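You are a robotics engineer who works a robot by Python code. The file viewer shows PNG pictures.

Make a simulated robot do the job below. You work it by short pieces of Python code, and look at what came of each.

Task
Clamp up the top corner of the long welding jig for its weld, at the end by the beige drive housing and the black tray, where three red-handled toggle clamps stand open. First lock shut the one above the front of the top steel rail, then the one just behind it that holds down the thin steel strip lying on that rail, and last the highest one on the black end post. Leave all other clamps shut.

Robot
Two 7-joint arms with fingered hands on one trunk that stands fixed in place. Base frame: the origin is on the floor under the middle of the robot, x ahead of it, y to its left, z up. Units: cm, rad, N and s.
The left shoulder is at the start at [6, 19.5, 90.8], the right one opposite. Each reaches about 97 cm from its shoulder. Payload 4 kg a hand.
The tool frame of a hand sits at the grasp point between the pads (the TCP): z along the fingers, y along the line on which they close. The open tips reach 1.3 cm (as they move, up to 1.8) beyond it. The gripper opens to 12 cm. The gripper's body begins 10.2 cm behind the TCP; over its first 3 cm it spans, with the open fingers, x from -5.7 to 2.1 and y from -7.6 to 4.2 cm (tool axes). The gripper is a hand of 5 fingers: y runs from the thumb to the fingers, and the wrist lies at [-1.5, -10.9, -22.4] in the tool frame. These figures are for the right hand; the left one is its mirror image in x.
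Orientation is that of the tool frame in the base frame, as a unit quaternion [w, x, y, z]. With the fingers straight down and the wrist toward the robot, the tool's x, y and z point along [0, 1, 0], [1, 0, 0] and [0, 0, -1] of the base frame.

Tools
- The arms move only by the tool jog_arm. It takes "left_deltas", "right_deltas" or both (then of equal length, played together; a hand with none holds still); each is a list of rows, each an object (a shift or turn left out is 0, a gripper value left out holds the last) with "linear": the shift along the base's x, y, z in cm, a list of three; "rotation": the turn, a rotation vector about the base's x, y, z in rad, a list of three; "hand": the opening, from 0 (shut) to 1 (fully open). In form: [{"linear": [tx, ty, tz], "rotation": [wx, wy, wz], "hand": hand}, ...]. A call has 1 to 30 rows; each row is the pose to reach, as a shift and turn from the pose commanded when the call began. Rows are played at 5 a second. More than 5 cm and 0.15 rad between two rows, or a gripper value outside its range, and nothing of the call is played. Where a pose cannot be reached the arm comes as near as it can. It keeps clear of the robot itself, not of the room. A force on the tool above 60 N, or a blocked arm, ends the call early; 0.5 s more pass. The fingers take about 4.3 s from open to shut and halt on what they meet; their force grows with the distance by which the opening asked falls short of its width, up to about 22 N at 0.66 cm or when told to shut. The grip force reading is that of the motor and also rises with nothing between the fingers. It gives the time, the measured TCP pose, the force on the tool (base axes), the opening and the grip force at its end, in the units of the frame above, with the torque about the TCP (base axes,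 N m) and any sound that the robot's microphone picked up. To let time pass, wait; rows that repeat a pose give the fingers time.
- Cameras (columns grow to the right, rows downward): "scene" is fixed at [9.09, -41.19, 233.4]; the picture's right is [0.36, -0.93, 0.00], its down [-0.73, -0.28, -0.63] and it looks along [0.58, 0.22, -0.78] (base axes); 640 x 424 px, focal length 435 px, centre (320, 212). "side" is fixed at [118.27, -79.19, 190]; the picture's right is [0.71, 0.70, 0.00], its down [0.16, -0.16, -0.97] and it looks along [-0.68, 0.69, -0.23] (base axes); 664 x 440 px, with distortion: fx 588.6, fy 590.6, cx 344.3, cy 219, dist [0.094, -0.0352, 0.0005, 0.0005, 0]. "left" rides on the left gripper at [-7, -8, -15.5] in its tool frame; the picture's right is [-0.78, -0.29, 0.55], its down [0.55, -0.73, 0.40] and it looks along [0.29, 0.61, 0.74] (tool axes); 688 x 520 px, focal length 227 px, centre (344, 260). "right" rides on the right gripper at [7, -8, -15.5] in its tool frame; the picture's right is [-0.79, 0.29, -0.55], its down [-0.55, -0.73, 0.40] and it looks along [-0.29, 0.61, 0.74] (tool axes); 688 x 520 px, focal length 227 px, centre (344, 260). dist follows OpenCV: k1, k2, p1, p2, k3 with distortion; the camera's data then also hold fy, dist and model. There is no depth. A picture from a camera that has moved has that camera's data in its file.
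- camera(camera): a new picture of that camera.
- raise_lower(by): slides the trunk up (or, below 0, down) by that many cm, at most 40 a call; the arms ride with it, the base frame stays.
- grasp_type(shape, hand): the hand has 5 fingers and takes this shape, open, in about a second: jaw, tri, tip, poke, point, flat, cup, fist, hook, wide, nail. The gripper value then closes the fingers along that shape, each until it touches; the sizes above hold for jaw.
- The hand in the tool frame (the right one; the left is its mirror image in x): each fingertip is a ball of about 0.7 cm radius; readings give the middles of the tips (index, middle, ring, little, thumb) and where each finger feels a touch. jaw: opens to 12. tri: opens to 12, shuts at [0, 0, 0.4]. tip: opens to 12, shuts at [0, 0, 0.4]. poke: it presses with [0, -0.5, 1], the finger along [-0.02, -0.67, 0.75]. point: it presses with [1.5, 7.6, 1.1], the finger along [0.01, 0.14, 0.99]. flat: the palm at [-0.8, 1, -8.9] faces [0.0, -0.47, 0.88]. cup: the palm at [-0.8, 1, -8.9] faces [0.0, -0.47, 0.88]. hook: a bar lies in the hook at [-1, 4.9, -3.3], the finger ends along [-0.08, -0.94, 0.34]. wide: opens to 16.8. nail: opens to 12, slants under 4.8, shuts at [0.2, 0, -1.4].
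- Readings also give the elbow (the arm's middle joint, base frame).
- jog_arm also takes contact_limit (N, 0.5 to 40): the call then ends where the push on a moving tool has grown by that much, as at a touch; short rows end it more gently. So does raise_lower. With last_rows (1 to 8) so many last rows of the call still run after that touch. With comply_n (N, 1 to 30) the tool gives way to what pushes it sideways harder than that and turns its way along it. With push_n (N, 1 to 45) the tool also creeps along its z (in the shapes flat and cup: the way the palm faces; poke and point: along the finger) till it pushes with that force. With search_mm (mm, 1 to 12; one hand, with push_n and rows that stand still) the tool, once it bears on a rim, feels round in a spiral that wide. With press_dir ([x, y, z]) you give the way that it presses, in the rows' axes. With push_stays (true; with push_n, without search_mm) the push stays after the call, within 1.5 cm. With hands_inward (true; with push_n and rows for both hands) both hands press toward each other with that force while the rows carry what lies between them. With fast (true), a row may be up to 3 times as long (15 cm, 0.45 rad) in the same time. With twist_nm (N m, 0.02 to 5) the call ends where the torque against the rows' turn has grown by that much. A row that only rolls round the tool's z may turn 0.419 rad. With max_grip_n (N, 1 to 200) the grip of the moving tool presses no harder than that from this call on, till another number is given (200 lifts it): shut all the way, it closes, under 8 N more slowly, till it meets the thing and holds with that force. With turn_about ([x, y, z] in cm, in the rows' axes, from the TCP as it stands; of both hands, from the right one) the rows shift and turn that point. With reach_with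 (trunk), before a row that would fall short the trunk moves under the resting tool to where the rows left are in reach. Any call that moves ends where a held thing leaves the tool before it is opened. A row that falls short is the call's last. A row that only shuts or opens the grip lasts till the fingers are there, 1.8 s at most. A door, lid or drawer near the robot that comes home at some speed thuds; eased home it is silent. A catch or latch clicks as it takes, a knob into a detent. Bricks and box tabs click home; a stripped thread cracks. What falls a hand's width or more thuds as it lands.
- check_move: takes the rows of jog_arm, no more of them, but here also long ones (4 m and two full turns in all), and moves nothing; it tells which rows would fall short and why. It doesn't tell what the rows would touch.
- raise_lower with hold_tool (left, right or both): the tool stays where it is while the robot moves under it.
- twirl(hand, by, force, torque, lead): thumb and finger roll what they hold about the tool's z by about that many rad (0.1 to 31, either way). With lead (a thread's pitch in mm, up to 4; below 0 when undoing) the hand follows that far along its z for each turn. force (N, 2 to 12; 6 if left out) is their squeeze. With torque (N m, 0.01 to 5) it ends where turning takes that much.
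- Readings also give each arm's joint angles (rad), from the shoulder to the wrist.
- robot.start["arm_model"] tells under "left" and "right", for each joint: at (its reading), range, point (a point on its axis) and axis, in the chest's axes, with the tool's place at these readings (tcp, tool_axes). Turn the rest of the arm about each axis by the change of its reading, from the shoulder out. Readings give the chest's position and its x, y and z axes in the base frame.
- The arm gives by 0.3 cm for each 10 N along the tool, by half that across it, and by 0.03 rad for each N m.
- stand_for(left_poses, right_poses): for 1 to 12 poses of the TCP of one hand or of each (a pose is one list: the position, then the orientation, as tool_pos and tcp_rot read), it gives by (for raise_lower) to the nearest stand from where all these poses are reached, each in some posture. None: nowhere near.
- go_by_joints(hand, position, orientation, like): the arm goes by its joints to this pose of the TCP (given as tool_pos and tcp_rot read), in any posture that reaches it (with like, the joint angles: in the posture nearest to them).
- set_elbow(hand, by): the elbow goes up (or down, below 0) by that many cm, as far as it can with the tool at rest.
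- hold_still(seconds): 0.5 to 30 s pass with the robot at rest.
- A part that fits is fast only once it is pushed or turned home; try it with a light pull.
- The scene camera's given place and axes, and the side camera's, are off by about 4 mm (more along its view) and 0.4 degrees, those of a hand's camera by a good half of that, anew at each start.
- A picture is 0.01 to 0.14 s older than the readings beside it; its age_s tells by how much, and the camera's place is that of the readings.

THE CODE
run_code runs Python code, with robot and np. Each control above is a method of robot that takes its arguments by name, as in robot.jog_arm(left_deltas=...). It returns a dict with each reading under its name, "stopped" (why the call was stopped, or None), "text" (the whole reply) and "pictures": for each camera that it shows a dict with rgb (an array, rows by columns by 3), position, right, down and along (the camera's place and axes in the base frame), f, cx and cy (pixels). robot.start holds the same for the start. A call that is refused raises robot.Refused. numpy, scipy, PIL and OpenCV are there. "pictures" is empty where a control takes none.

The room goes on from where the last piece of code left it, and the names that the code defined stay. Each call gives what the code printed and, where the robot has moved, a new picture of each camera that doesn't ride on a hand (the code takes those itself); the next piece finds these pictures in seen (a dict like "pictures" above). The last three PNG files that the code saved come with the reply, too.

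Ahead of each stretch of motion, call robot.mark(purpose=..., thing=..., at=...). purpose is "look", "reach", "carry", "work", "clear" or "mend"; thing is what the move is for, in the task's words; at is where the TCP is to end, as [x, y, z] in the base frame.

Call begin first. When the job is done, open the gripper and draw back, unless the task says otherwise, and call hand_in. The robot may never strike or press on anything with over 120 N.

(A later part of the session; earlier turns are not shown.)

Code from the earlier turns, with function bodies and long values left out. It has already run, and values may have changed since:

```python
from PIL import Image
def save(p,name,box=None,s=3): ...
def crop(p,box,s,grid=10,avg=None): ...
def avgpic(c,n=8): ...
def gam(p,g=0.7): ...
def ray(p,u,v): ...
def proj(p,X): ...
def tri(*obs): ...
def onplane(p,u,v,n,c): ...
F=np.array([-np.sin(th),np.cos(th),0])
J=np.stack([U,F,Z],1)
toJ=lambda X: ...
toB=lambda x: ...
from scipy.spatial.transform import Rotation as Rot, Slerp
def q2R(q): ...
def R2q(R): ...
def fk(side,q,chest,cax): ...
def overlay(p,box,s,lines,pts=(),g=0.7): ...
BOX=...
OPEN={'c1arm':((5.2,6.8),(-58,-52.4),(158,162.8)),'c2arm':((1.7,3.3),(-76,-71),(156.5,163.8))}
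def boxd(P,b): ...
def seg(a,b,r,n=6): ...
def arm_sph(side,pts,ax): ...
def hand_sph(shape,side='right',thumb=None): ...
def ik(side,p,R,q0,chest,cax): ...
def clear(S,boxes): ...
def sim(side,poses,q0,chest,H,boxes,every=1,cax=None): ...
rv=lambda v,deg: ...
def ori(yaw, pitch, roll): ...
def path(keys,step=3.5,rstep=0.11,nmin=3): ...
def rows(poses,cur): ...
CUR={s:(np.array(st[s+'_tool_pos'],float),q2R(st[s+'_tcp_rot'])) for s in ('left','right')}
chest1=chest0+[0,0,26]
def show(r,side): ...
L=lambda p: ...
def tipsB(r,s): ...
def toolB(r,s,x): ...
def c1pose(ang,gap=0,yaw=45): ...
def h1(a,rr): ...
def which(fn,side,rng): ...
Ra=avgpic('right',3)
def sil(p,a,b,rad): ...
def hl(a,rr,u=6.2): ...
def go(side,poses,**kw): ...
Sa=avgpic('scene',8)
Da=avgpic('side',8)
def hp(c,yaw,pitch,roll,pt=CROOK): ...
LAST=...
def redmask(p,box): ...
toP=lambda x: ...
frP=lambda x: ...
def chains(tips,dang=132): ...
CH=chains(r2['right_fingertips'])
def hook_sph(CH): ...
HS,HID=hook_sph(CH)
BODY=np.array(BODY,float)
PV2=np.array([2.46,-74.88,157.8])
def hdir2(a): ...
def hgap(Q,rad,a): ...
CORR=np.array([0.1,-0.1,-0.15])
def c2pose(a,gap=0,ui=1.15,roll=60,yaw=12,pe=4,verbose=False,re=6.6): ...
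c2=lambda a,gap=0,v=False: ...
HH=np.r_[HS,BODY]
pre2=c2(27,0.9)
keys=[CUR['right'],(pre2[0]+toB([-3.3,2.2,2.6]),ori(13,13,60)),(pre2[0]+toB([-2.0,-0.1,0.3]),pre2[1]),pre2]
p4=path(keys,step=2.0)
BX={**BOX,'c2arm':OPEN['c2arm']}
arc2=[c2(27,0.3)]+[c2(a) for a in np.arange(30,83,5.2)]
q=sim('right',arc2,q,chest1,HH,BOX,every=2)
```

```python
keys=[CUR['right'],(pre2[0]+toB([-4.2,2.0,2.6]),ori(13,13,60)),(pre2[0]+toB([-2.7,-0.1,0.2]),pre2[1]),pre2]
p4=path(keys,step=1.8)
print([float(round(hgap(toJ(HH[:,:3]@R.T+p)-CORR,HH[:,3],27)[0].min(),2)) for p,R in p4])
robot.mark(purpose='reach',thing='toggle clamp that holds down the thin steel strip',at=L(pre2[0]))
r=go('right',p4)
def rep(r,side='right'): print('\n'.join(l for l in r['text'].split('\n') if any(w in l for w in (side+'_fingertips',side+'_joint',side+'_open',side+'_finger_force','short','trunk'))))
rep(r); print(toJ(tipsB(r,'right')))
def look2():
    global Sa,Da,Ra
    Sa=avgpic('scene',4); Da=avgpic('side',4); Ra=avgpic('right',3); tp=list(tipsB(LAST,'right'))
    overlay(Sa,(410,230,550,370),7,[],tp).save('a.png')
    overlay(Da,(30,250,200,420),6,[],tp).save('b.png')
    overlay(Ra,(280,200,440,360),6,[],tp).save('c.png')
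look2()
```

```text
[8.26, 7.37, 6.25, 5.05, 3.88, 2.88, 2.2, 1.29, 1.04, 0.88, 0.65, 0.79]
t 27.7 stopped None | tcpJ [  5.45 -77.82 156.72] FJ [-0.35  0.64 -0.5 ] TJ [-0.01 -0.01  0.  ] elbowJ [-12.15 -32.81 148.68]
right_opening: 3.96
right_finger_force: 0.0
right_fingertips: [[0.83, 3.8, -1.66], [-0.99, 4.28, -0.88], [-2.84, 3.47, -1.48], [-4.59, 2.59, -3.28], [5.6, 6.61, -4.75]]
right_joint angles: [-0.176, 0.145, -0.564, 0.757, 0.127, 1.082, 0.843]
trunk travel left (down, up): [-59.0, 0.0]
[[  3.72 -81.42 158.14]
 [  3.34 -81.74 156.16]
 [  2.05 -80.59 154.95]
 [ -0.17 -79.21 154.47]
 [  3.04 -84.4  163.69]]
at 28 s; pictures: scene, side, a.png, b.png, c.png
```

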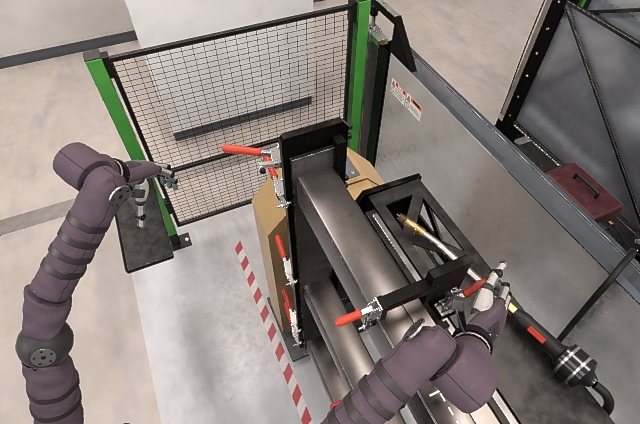

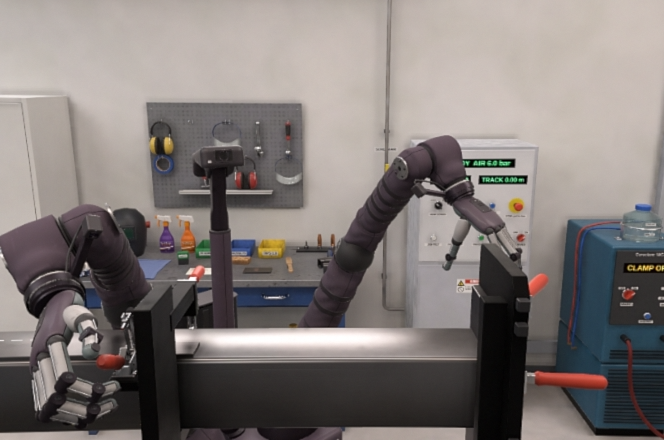

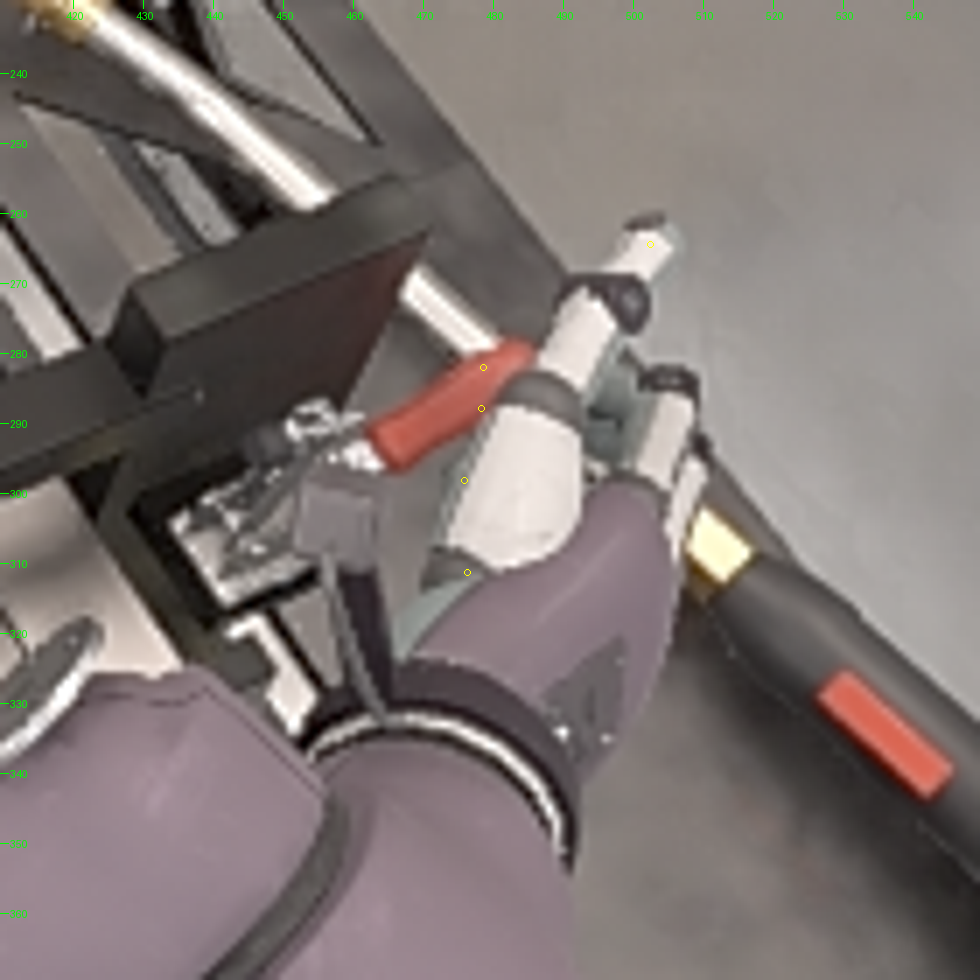

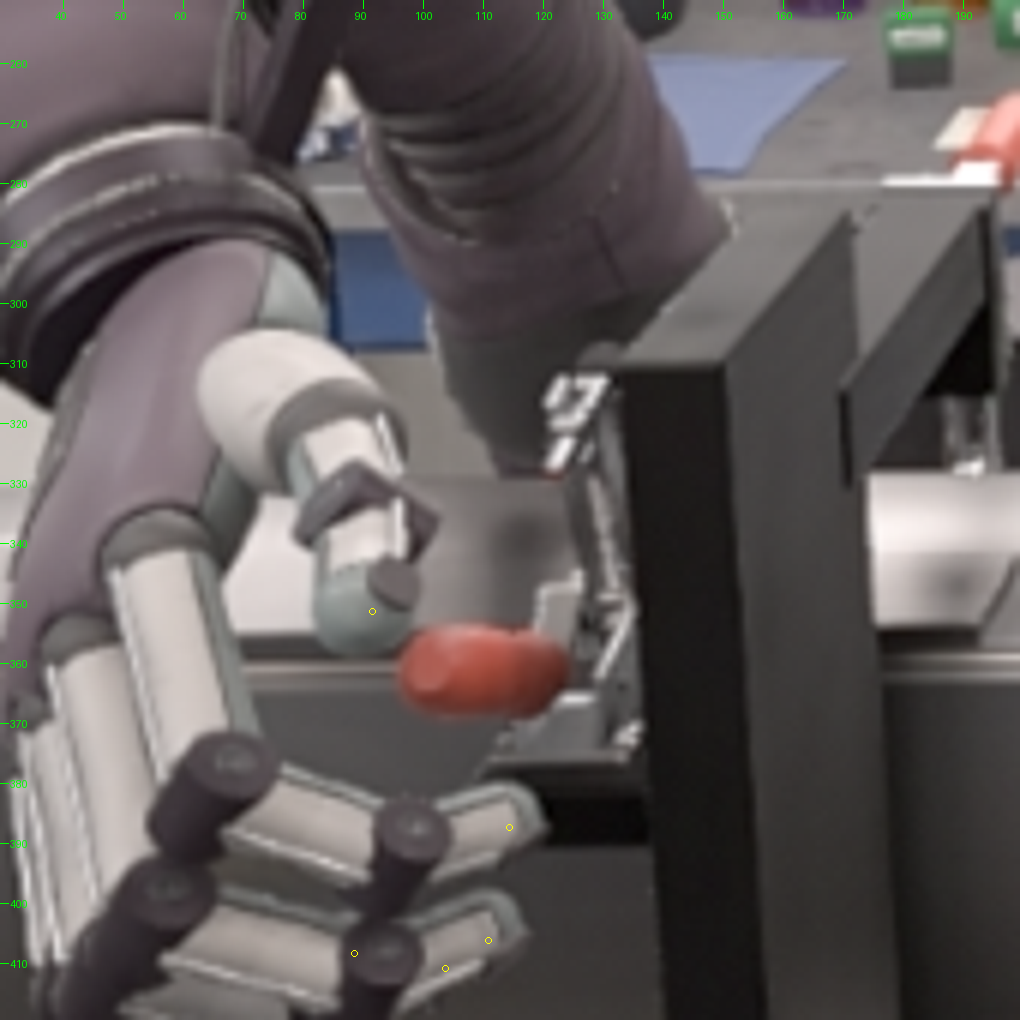

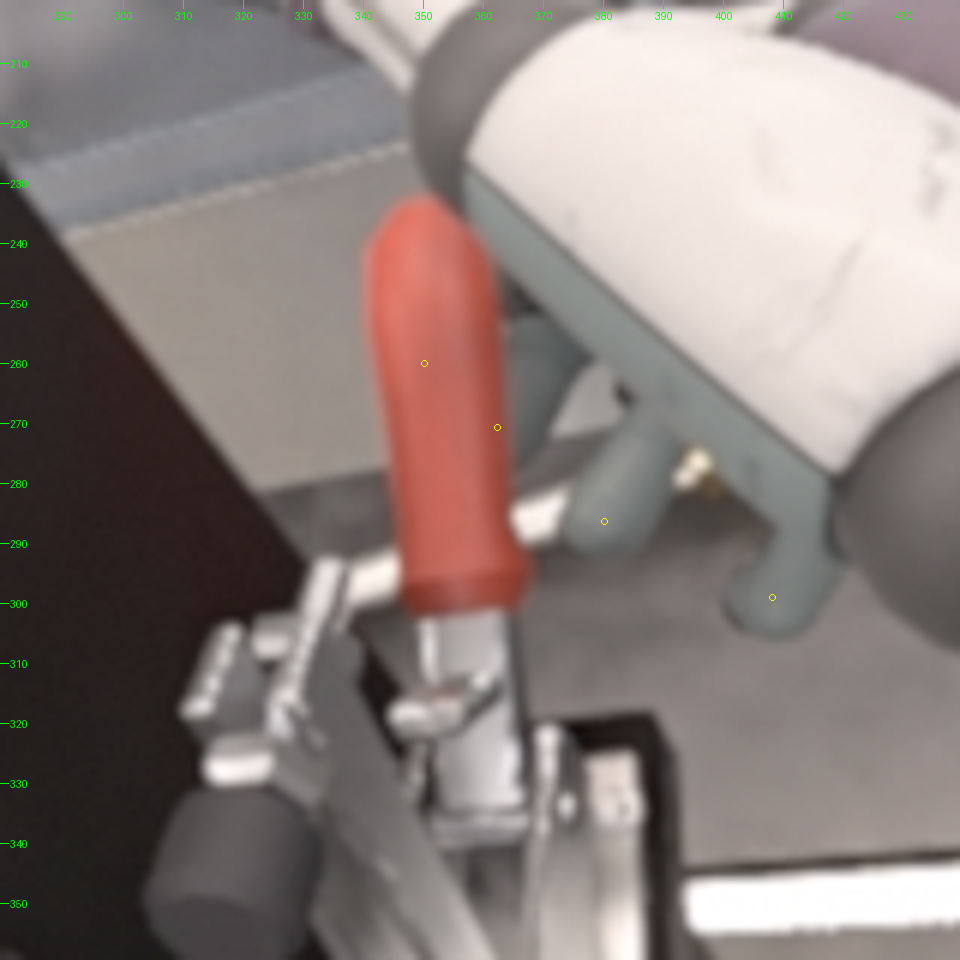

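```python
CH=chains(LAST['right_fingertips']); HS,HID=hook_sph(CH); HH=np.r_[HS,BODY]; tips0=np.array(LAST['right_fingertips'])
print(np.degrees(toJ(Rot.from_matrix(q2R(LAST['right_tcp_rot'])@CUR['right'][1].T).as_rotvec())))
for roll,yaw,pe,re in ((58,22,4,6.9),(58,22,-2,6.9),(52,22,4,6.9),(48,22,6,6.9),(45,22,10,6.8),(40,22,12,6.7)):
    for ui in (0.85,1.05): c2pose(88,0,ui,roll,yaw,pe,True,re)
```

```text
[ 0.36 -0.29  0.31]
88 58 22 4 0.85 ['g-0.01 r6.5 n-35', 'g0.63 r5.1 n-16', 'g0.17 r3.6 n27', 'g1.73 r2.8 n77'] post 0.97
88 58 22 4 1.05 ['g0.04 r6.5 n-44', 'g0.61 r5.1 n-22', 'g-0.00 r3.6 n22', 'g1.51 r2.8 n78'] post 0.77
88 58 22 -2 0.85 ['g-0.01 r6.5 n-35', 'g0.81 r5.2 n-15', 'g0.48 r3.7 n23', 'g1.85 r2.7 n70'] post 0.97
88 58 22 -2 1.05 ['g-0.00 r6.5 n-45', 'g0.72 r5.2 n-21', 'g0.26 r3.7 n19', 'g1.61 r2.7 n72'] post 0.77
88 52 22 4 0.85 ['g-0.01 r6.5 n-35', 'g0.66 r5.1 n-11', 'g0.45 r3.8 n33', 'g2.14 r3.2 n76'] post 0.97
88 52 22 4 1.05 ['g-0.00 r6.5 n-45', 'g0.56 r5.1 n-18', 'g0.20 r3.8 n31', 'g1.91 r3.2 n78'] post 0.77
88 48 22 6 0.85 ['g-0.01 r6.5 n-35', 'g0.63 r5.2 n-8', 'g0.55 r3.9 n38', 'g2.36 r3.5 n77'] post 0.97
88 48 22 6 1.05 ['g-0.00 r6.5 n-45', 'g0.51 r5.2 n-15', 'g0.30 r3.9 n36', 'g2.13 r3.5 n79'] post 0.77
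88 45 22 10 0.85 ['g-0.00 r6.5 n-34', 'g0.57 r5.1 n-7', 'g0.56 r3.9 n43', 'g2.50 r3.6 n79'] post 0.97
88 45 22 10 1.05 ['g-0.01 r6.5 n-45', 'g0.43 r5.1 n-13', 'g0.30 r3.9 n42', 'g2.27 r3.6 n81'] post 0.77
88 40 22 12 0.85 ['g-0.00 r6.5 n-34', 'g0.59 r5.0 n-3', 'g0.75 r4.0 n46', 'g2.76 r3.9 n79'] post 0.97
88 40 22 12 1.05 ['g-0.00 r6.5 n-44', 'g0.45 r5.0 n-9', 'g0.50 r4.0 n45', 'g2.53 r3.9 n80'] post 0.77
at 28 s; pictures: none, as the robot has not moved
```

```python
c2=lambda a,gap=0,v=False:c2pose(a,gap,float(np.interp(a,[27,70],[1.1,0.9])),float(np.interp(a,[27,88],[58,53])),float(np.interp(a,[27,88],[12,22])),5,v,6.8)
def sync(side): CUR[side]=(np.array(LAST[side+'_tool_pos'],float),q2R(LAST[side+'_tcp_rot']))
sync('right')
arc2=[c2(27,0.7),c2(27,0.1)]+[c2(a) for a in np.arange(31,82,5)]
robot.mark(purpose='work',thing='toggle clamp that holds down the thin steel strip',at=L(c2(92)[0]))
r=go('right',arc2,contact_limit=12); rep(r); print(toJ(tipsB(r,'right'))); print(np.array(r['right_fingertips'])-tips0)
look2()
```

```text
t 31.2 stopped None | tcpJ [  4.45 -73.84 161.94] FJ [ 0.92 -1.34  1.2 ] TJ [-0.01  0.02  0.05] elbowJ [-13.87 -31.36 149.34]
   right_touch: [[0.63, 3.28, -1.89], -, -, -, -]
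right_opening: 3.99
right_finger_force: 0.1
right_fingertips: [[0.78, 3.79, -1.81], [-0.99, 4.28, -0.88], [-2.84, 3.47, -1.48], [-4.59, 2.59, -3.28], [5.6, 6.61, -4.75]]
right_joint angles: [-0.171, 0.077, -0.49, 0.696, 0.185, 1.108, 0.59]
trunk travel left (down, up): [-59.0, 0.0]
[[  3.24 -77.23 164.24]
 [  3.01 -78.06 162.37]
 [  1.51 -77.42 161.04]
 [ -0.93 -76.54 160.43]
 [  3.39 -79.   170.29]]
[[-0.05 -0.01 -0.15]
 [ 0.    0.    0.  ]
 [ 0.    0.    0.  ]
 [ 0.    0.    0.  ]
 [ 0.    0.    0.  ]]
at 31 s; pictures: scene, side, a.png, b.png, c.png
```

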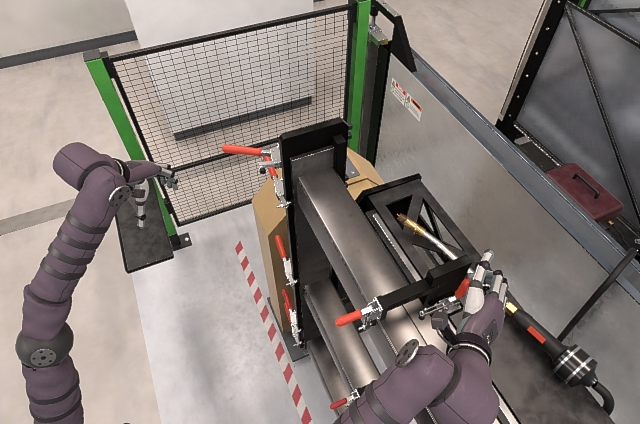

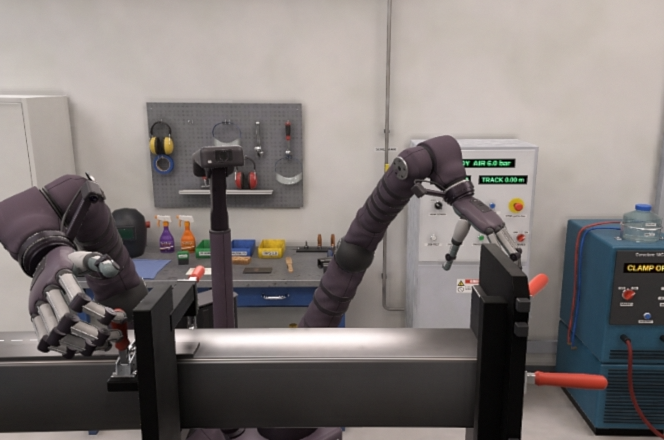

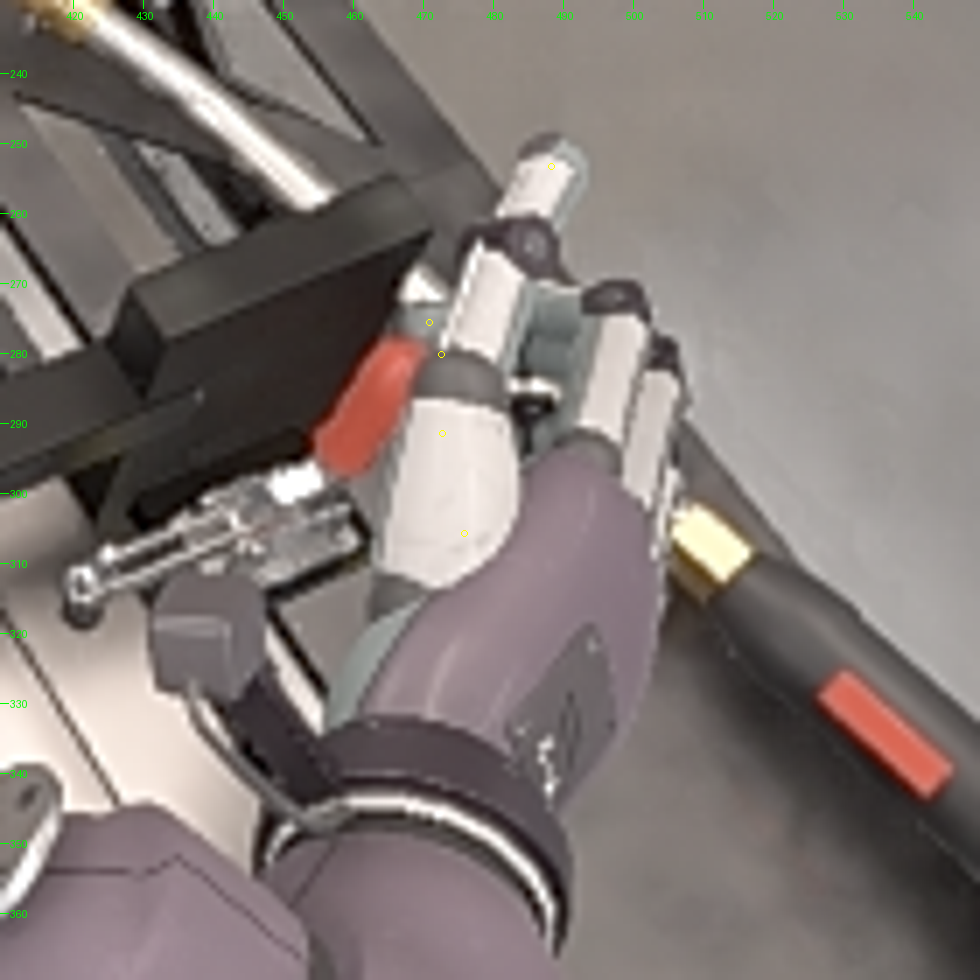

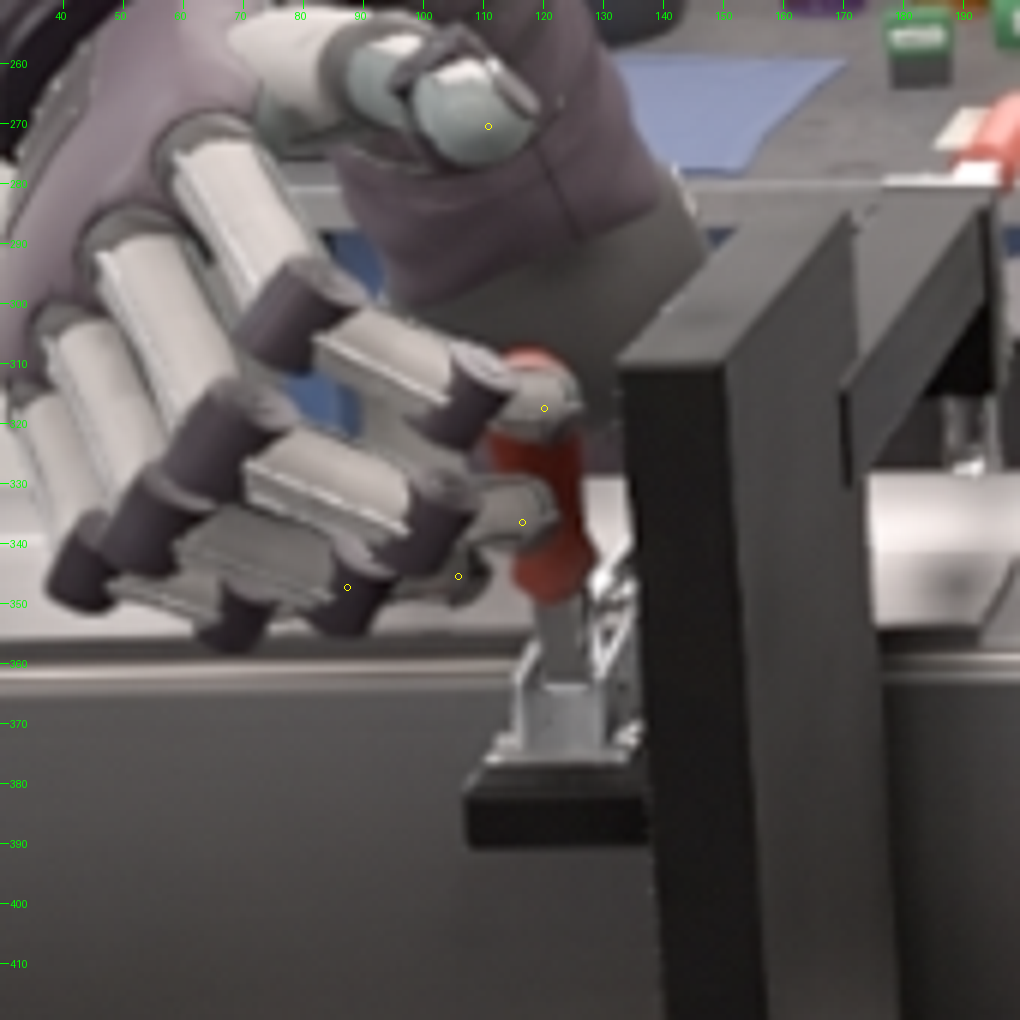

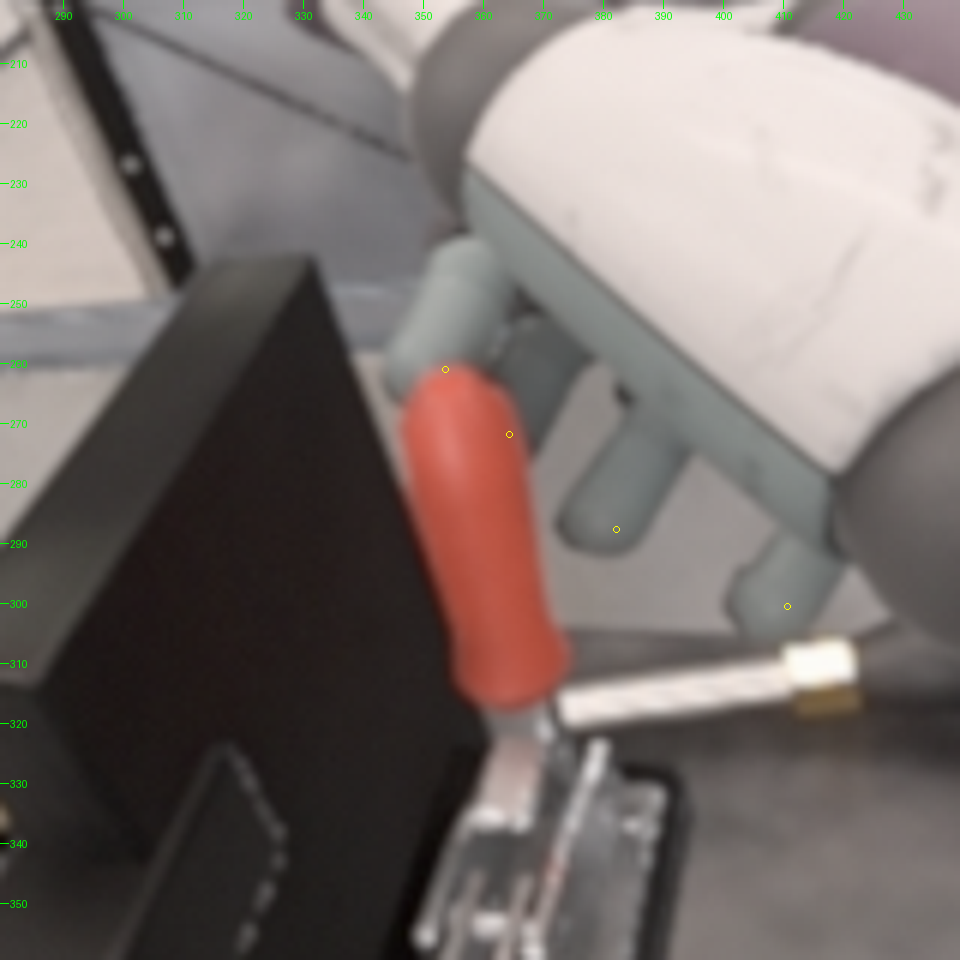

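```python
p0,R0_=CUR['right']; Re=c2(88)[1]; sl=Slerp([0,1],Rot.from_matrix([R0_,Re])); t0=p0+R0_@CH[0,3]
ps=[]
for d in np.arange(0.3,2.11,0.3):
    s=min(d/0.9,1); R=sl(s).as_matrix(); ps.append((t0+toB([0.3*s,d,0.25*s])-R@CH[0,3],R))
r=go('right',ps,contact_limit=35); rep(r); print(toJ(tipsB(r,'right'))); print(np.array(r['right_fingertips'])-tips0)
look2()
```

```text
t 33.2 stopped None | tcpJ [  4.67 -71.86 161.95] FJ [-0.13 -6.36  1.  ] TJ [-0.    0.08  0.14] elbowJ [-16.45 -29.16 149.8 ]
   right_touch: [[0.47, 3.7, -1.99], [-1.12, 3.6, -1.23], [-2.47, 3.35, -1.16], -, -]
   heard: click
right_opening: 4.02
right_finger_force: 0.0
right_fingertips: [[0.8, 3.85, -1.56], [-0.99, 4.28, -0.88], [-2.82, 3.63, -1.46], [-4.59, 2.59, -3.28], [5.6, 6.61, -4.75]]
right_joint angles: [-0.26, -0.031, -0.431, 0.859, 0.028, 1.026, 0.627]
trunk travel left (down, up): [-59.0, 0.0]
[[  3.76 -75.3  164.24]
 [  3.31 -76.1  162.5 ]
 [  1.82 -75.68 161.2 ]
 [ -0.67 -74.71 160.54]
 [  3.76 -76.83 170.44]]
[[-0.03  0.05  0.1 ]
 [ 0.    0.    0.  ]
 [ 0.02  0.16  0.02]
 [ 0.    0.    0.  ]
 [ 0.    0.    0.  ]]
at 33 s; pictures: scene, side, a.png, b.png, c.png
```

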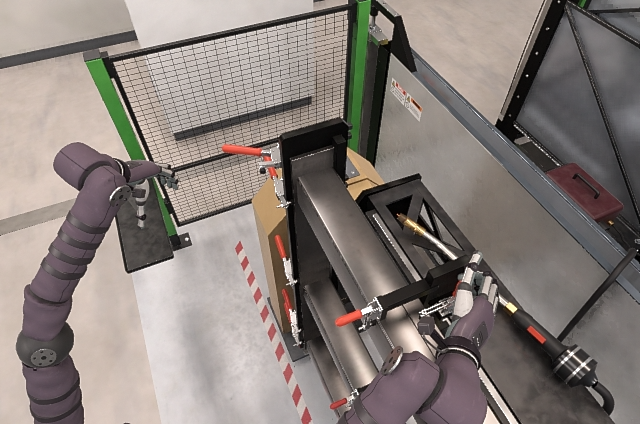

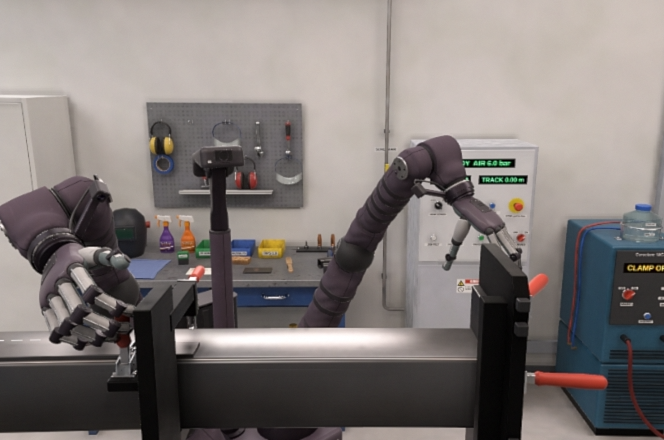

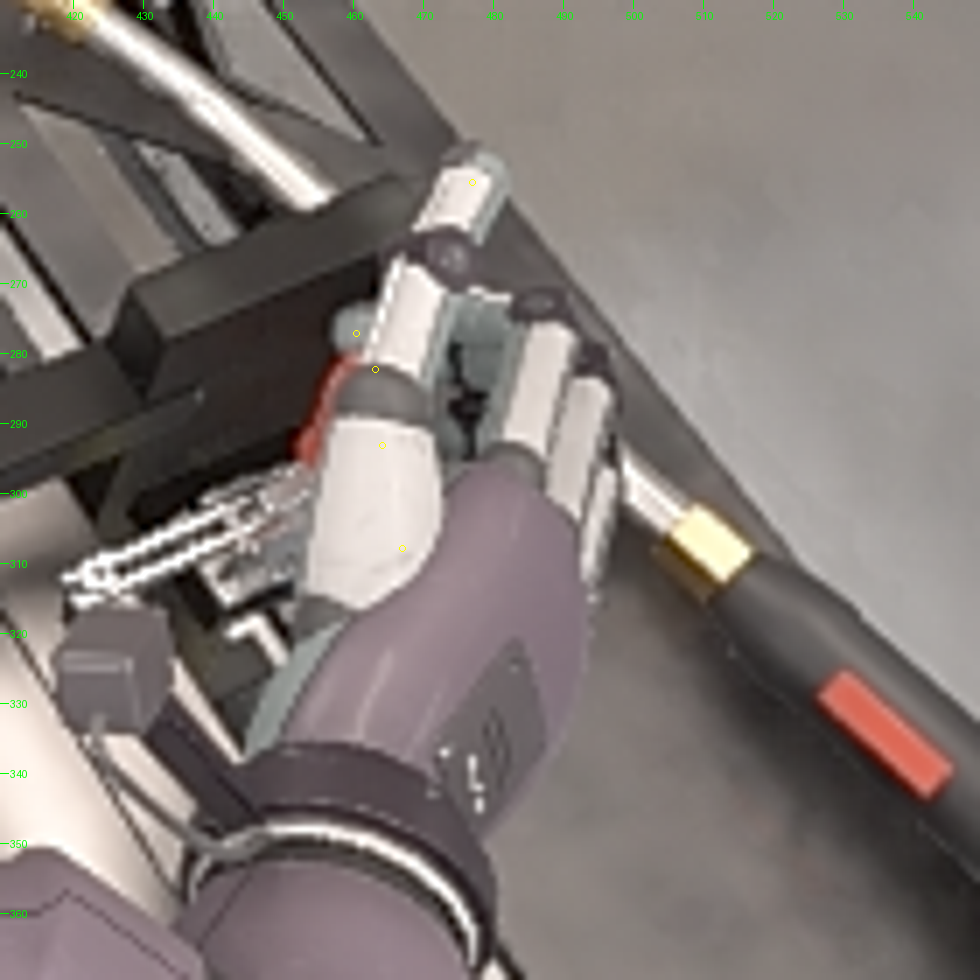

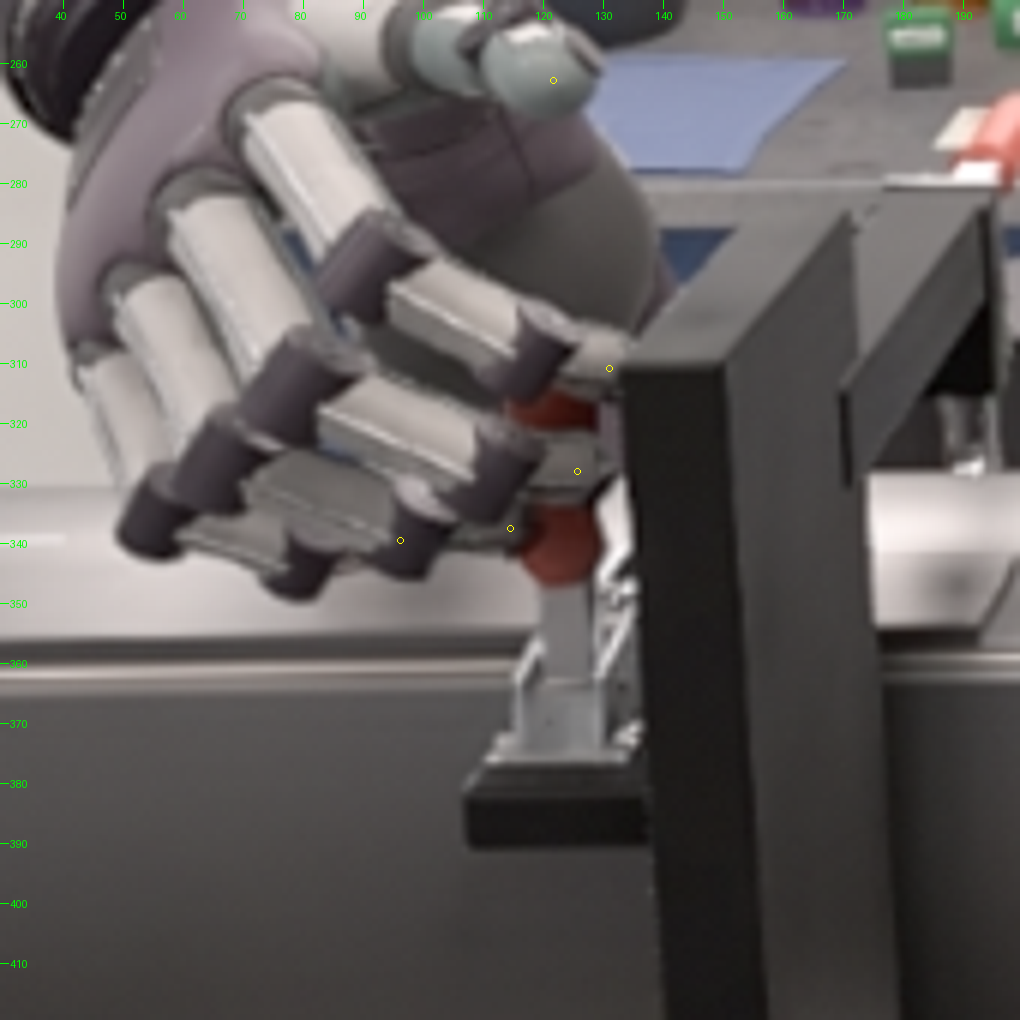

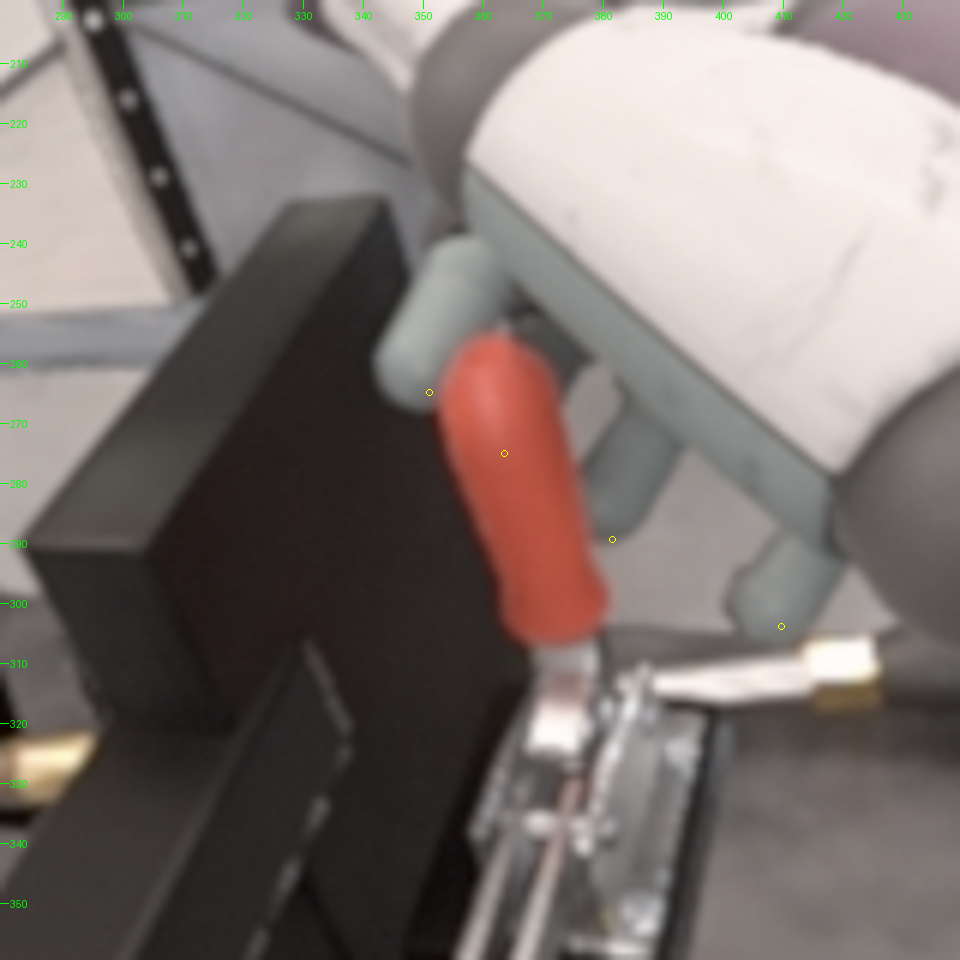

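```python
Sb,Db=avgpic('scene',8),avgpic('side',8)
p0,R0_=CUR['right']
r=go('right',[(p0+F*d,R0_) for d in (0.3,0.6,0.9,1.2)],contact_limit=24); rep(r); print(toJ(tipsB(r,'right'))); print(np.array(r['right_fingertips'])-tips0)
look2()
Sc,Dc=avgpic('scene',8),avgpic('side',8)
im=Image.new('RGB',(1400,1200))
for i,(p,pd) in enumerate([(Sb,Db),(Sc,Dc)]):
    im.paste(overlay(p,(410,270,480,325),10,[]),(i*700,0)); im.paste(overlay(pd,(90,315,160,380),10,[]),(i*700,550))
    print(pd['rgb'][343:351,121:124,1].mean(1).round(0), pd['rgb'][348:353,116:123,1].mean(0).round(0))
im.save('a.png')
```

```text
t 34.7 stopped None | tcpJ [  4.85 -71.27 161.88] FJ [  5.28 -29.12   4.3 ] TJ [-0.1   0.31  0.7 ] elbowJ [-17.8  -28.26 149.77]
   right_touch: [[0.45, 4.1, -2.0], [-1.1, 4.02, -1.29], [-2.56, 3.82, -0.86], -, -]
right_opening: 4.02
right_finger_force: 0.0
right_fingertips: [[0.8, 3.85, -1.56], [-1.05, 4.52, -0.77], [-2.86, 4.2, -1.4], [-4.59, 2.59, -3.28], [5.6, 6.61, -4.75]]
right_joint angles: [-0.279, -0.073, -0.394, 0.911, -0.035, 1.014, 0.646]
trunk travel left (down, up): [-59.0, 0.0]
[[  4.   -74.71 164.19]
 [  3.61 -75.78 162.4 ]
 [  2.07 -75.7  161.22]
 [ -0.45 -74.19 160.52]
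 [  4.06 -76.2  170.4 ]]
[[-0.03  0.05  0.1 ]
 [-0.06  0.24  0.11]
 [-0.02  0.73  0.08]
 [ 0.    0.    0.  ]
 [ 0.    0.    0.  ]]
[23. 26. 26. 24. 38. 68. 81. 80.] [132. 134. 135. 121.  92.  79.  78.]
[23. 26. 26. 24. 38. 68. 81. 80.] [134. 136. 138. 125.  93.  79.  78.]
at 35 s; pictures: scene, side, b.png, c.png, a.png
```

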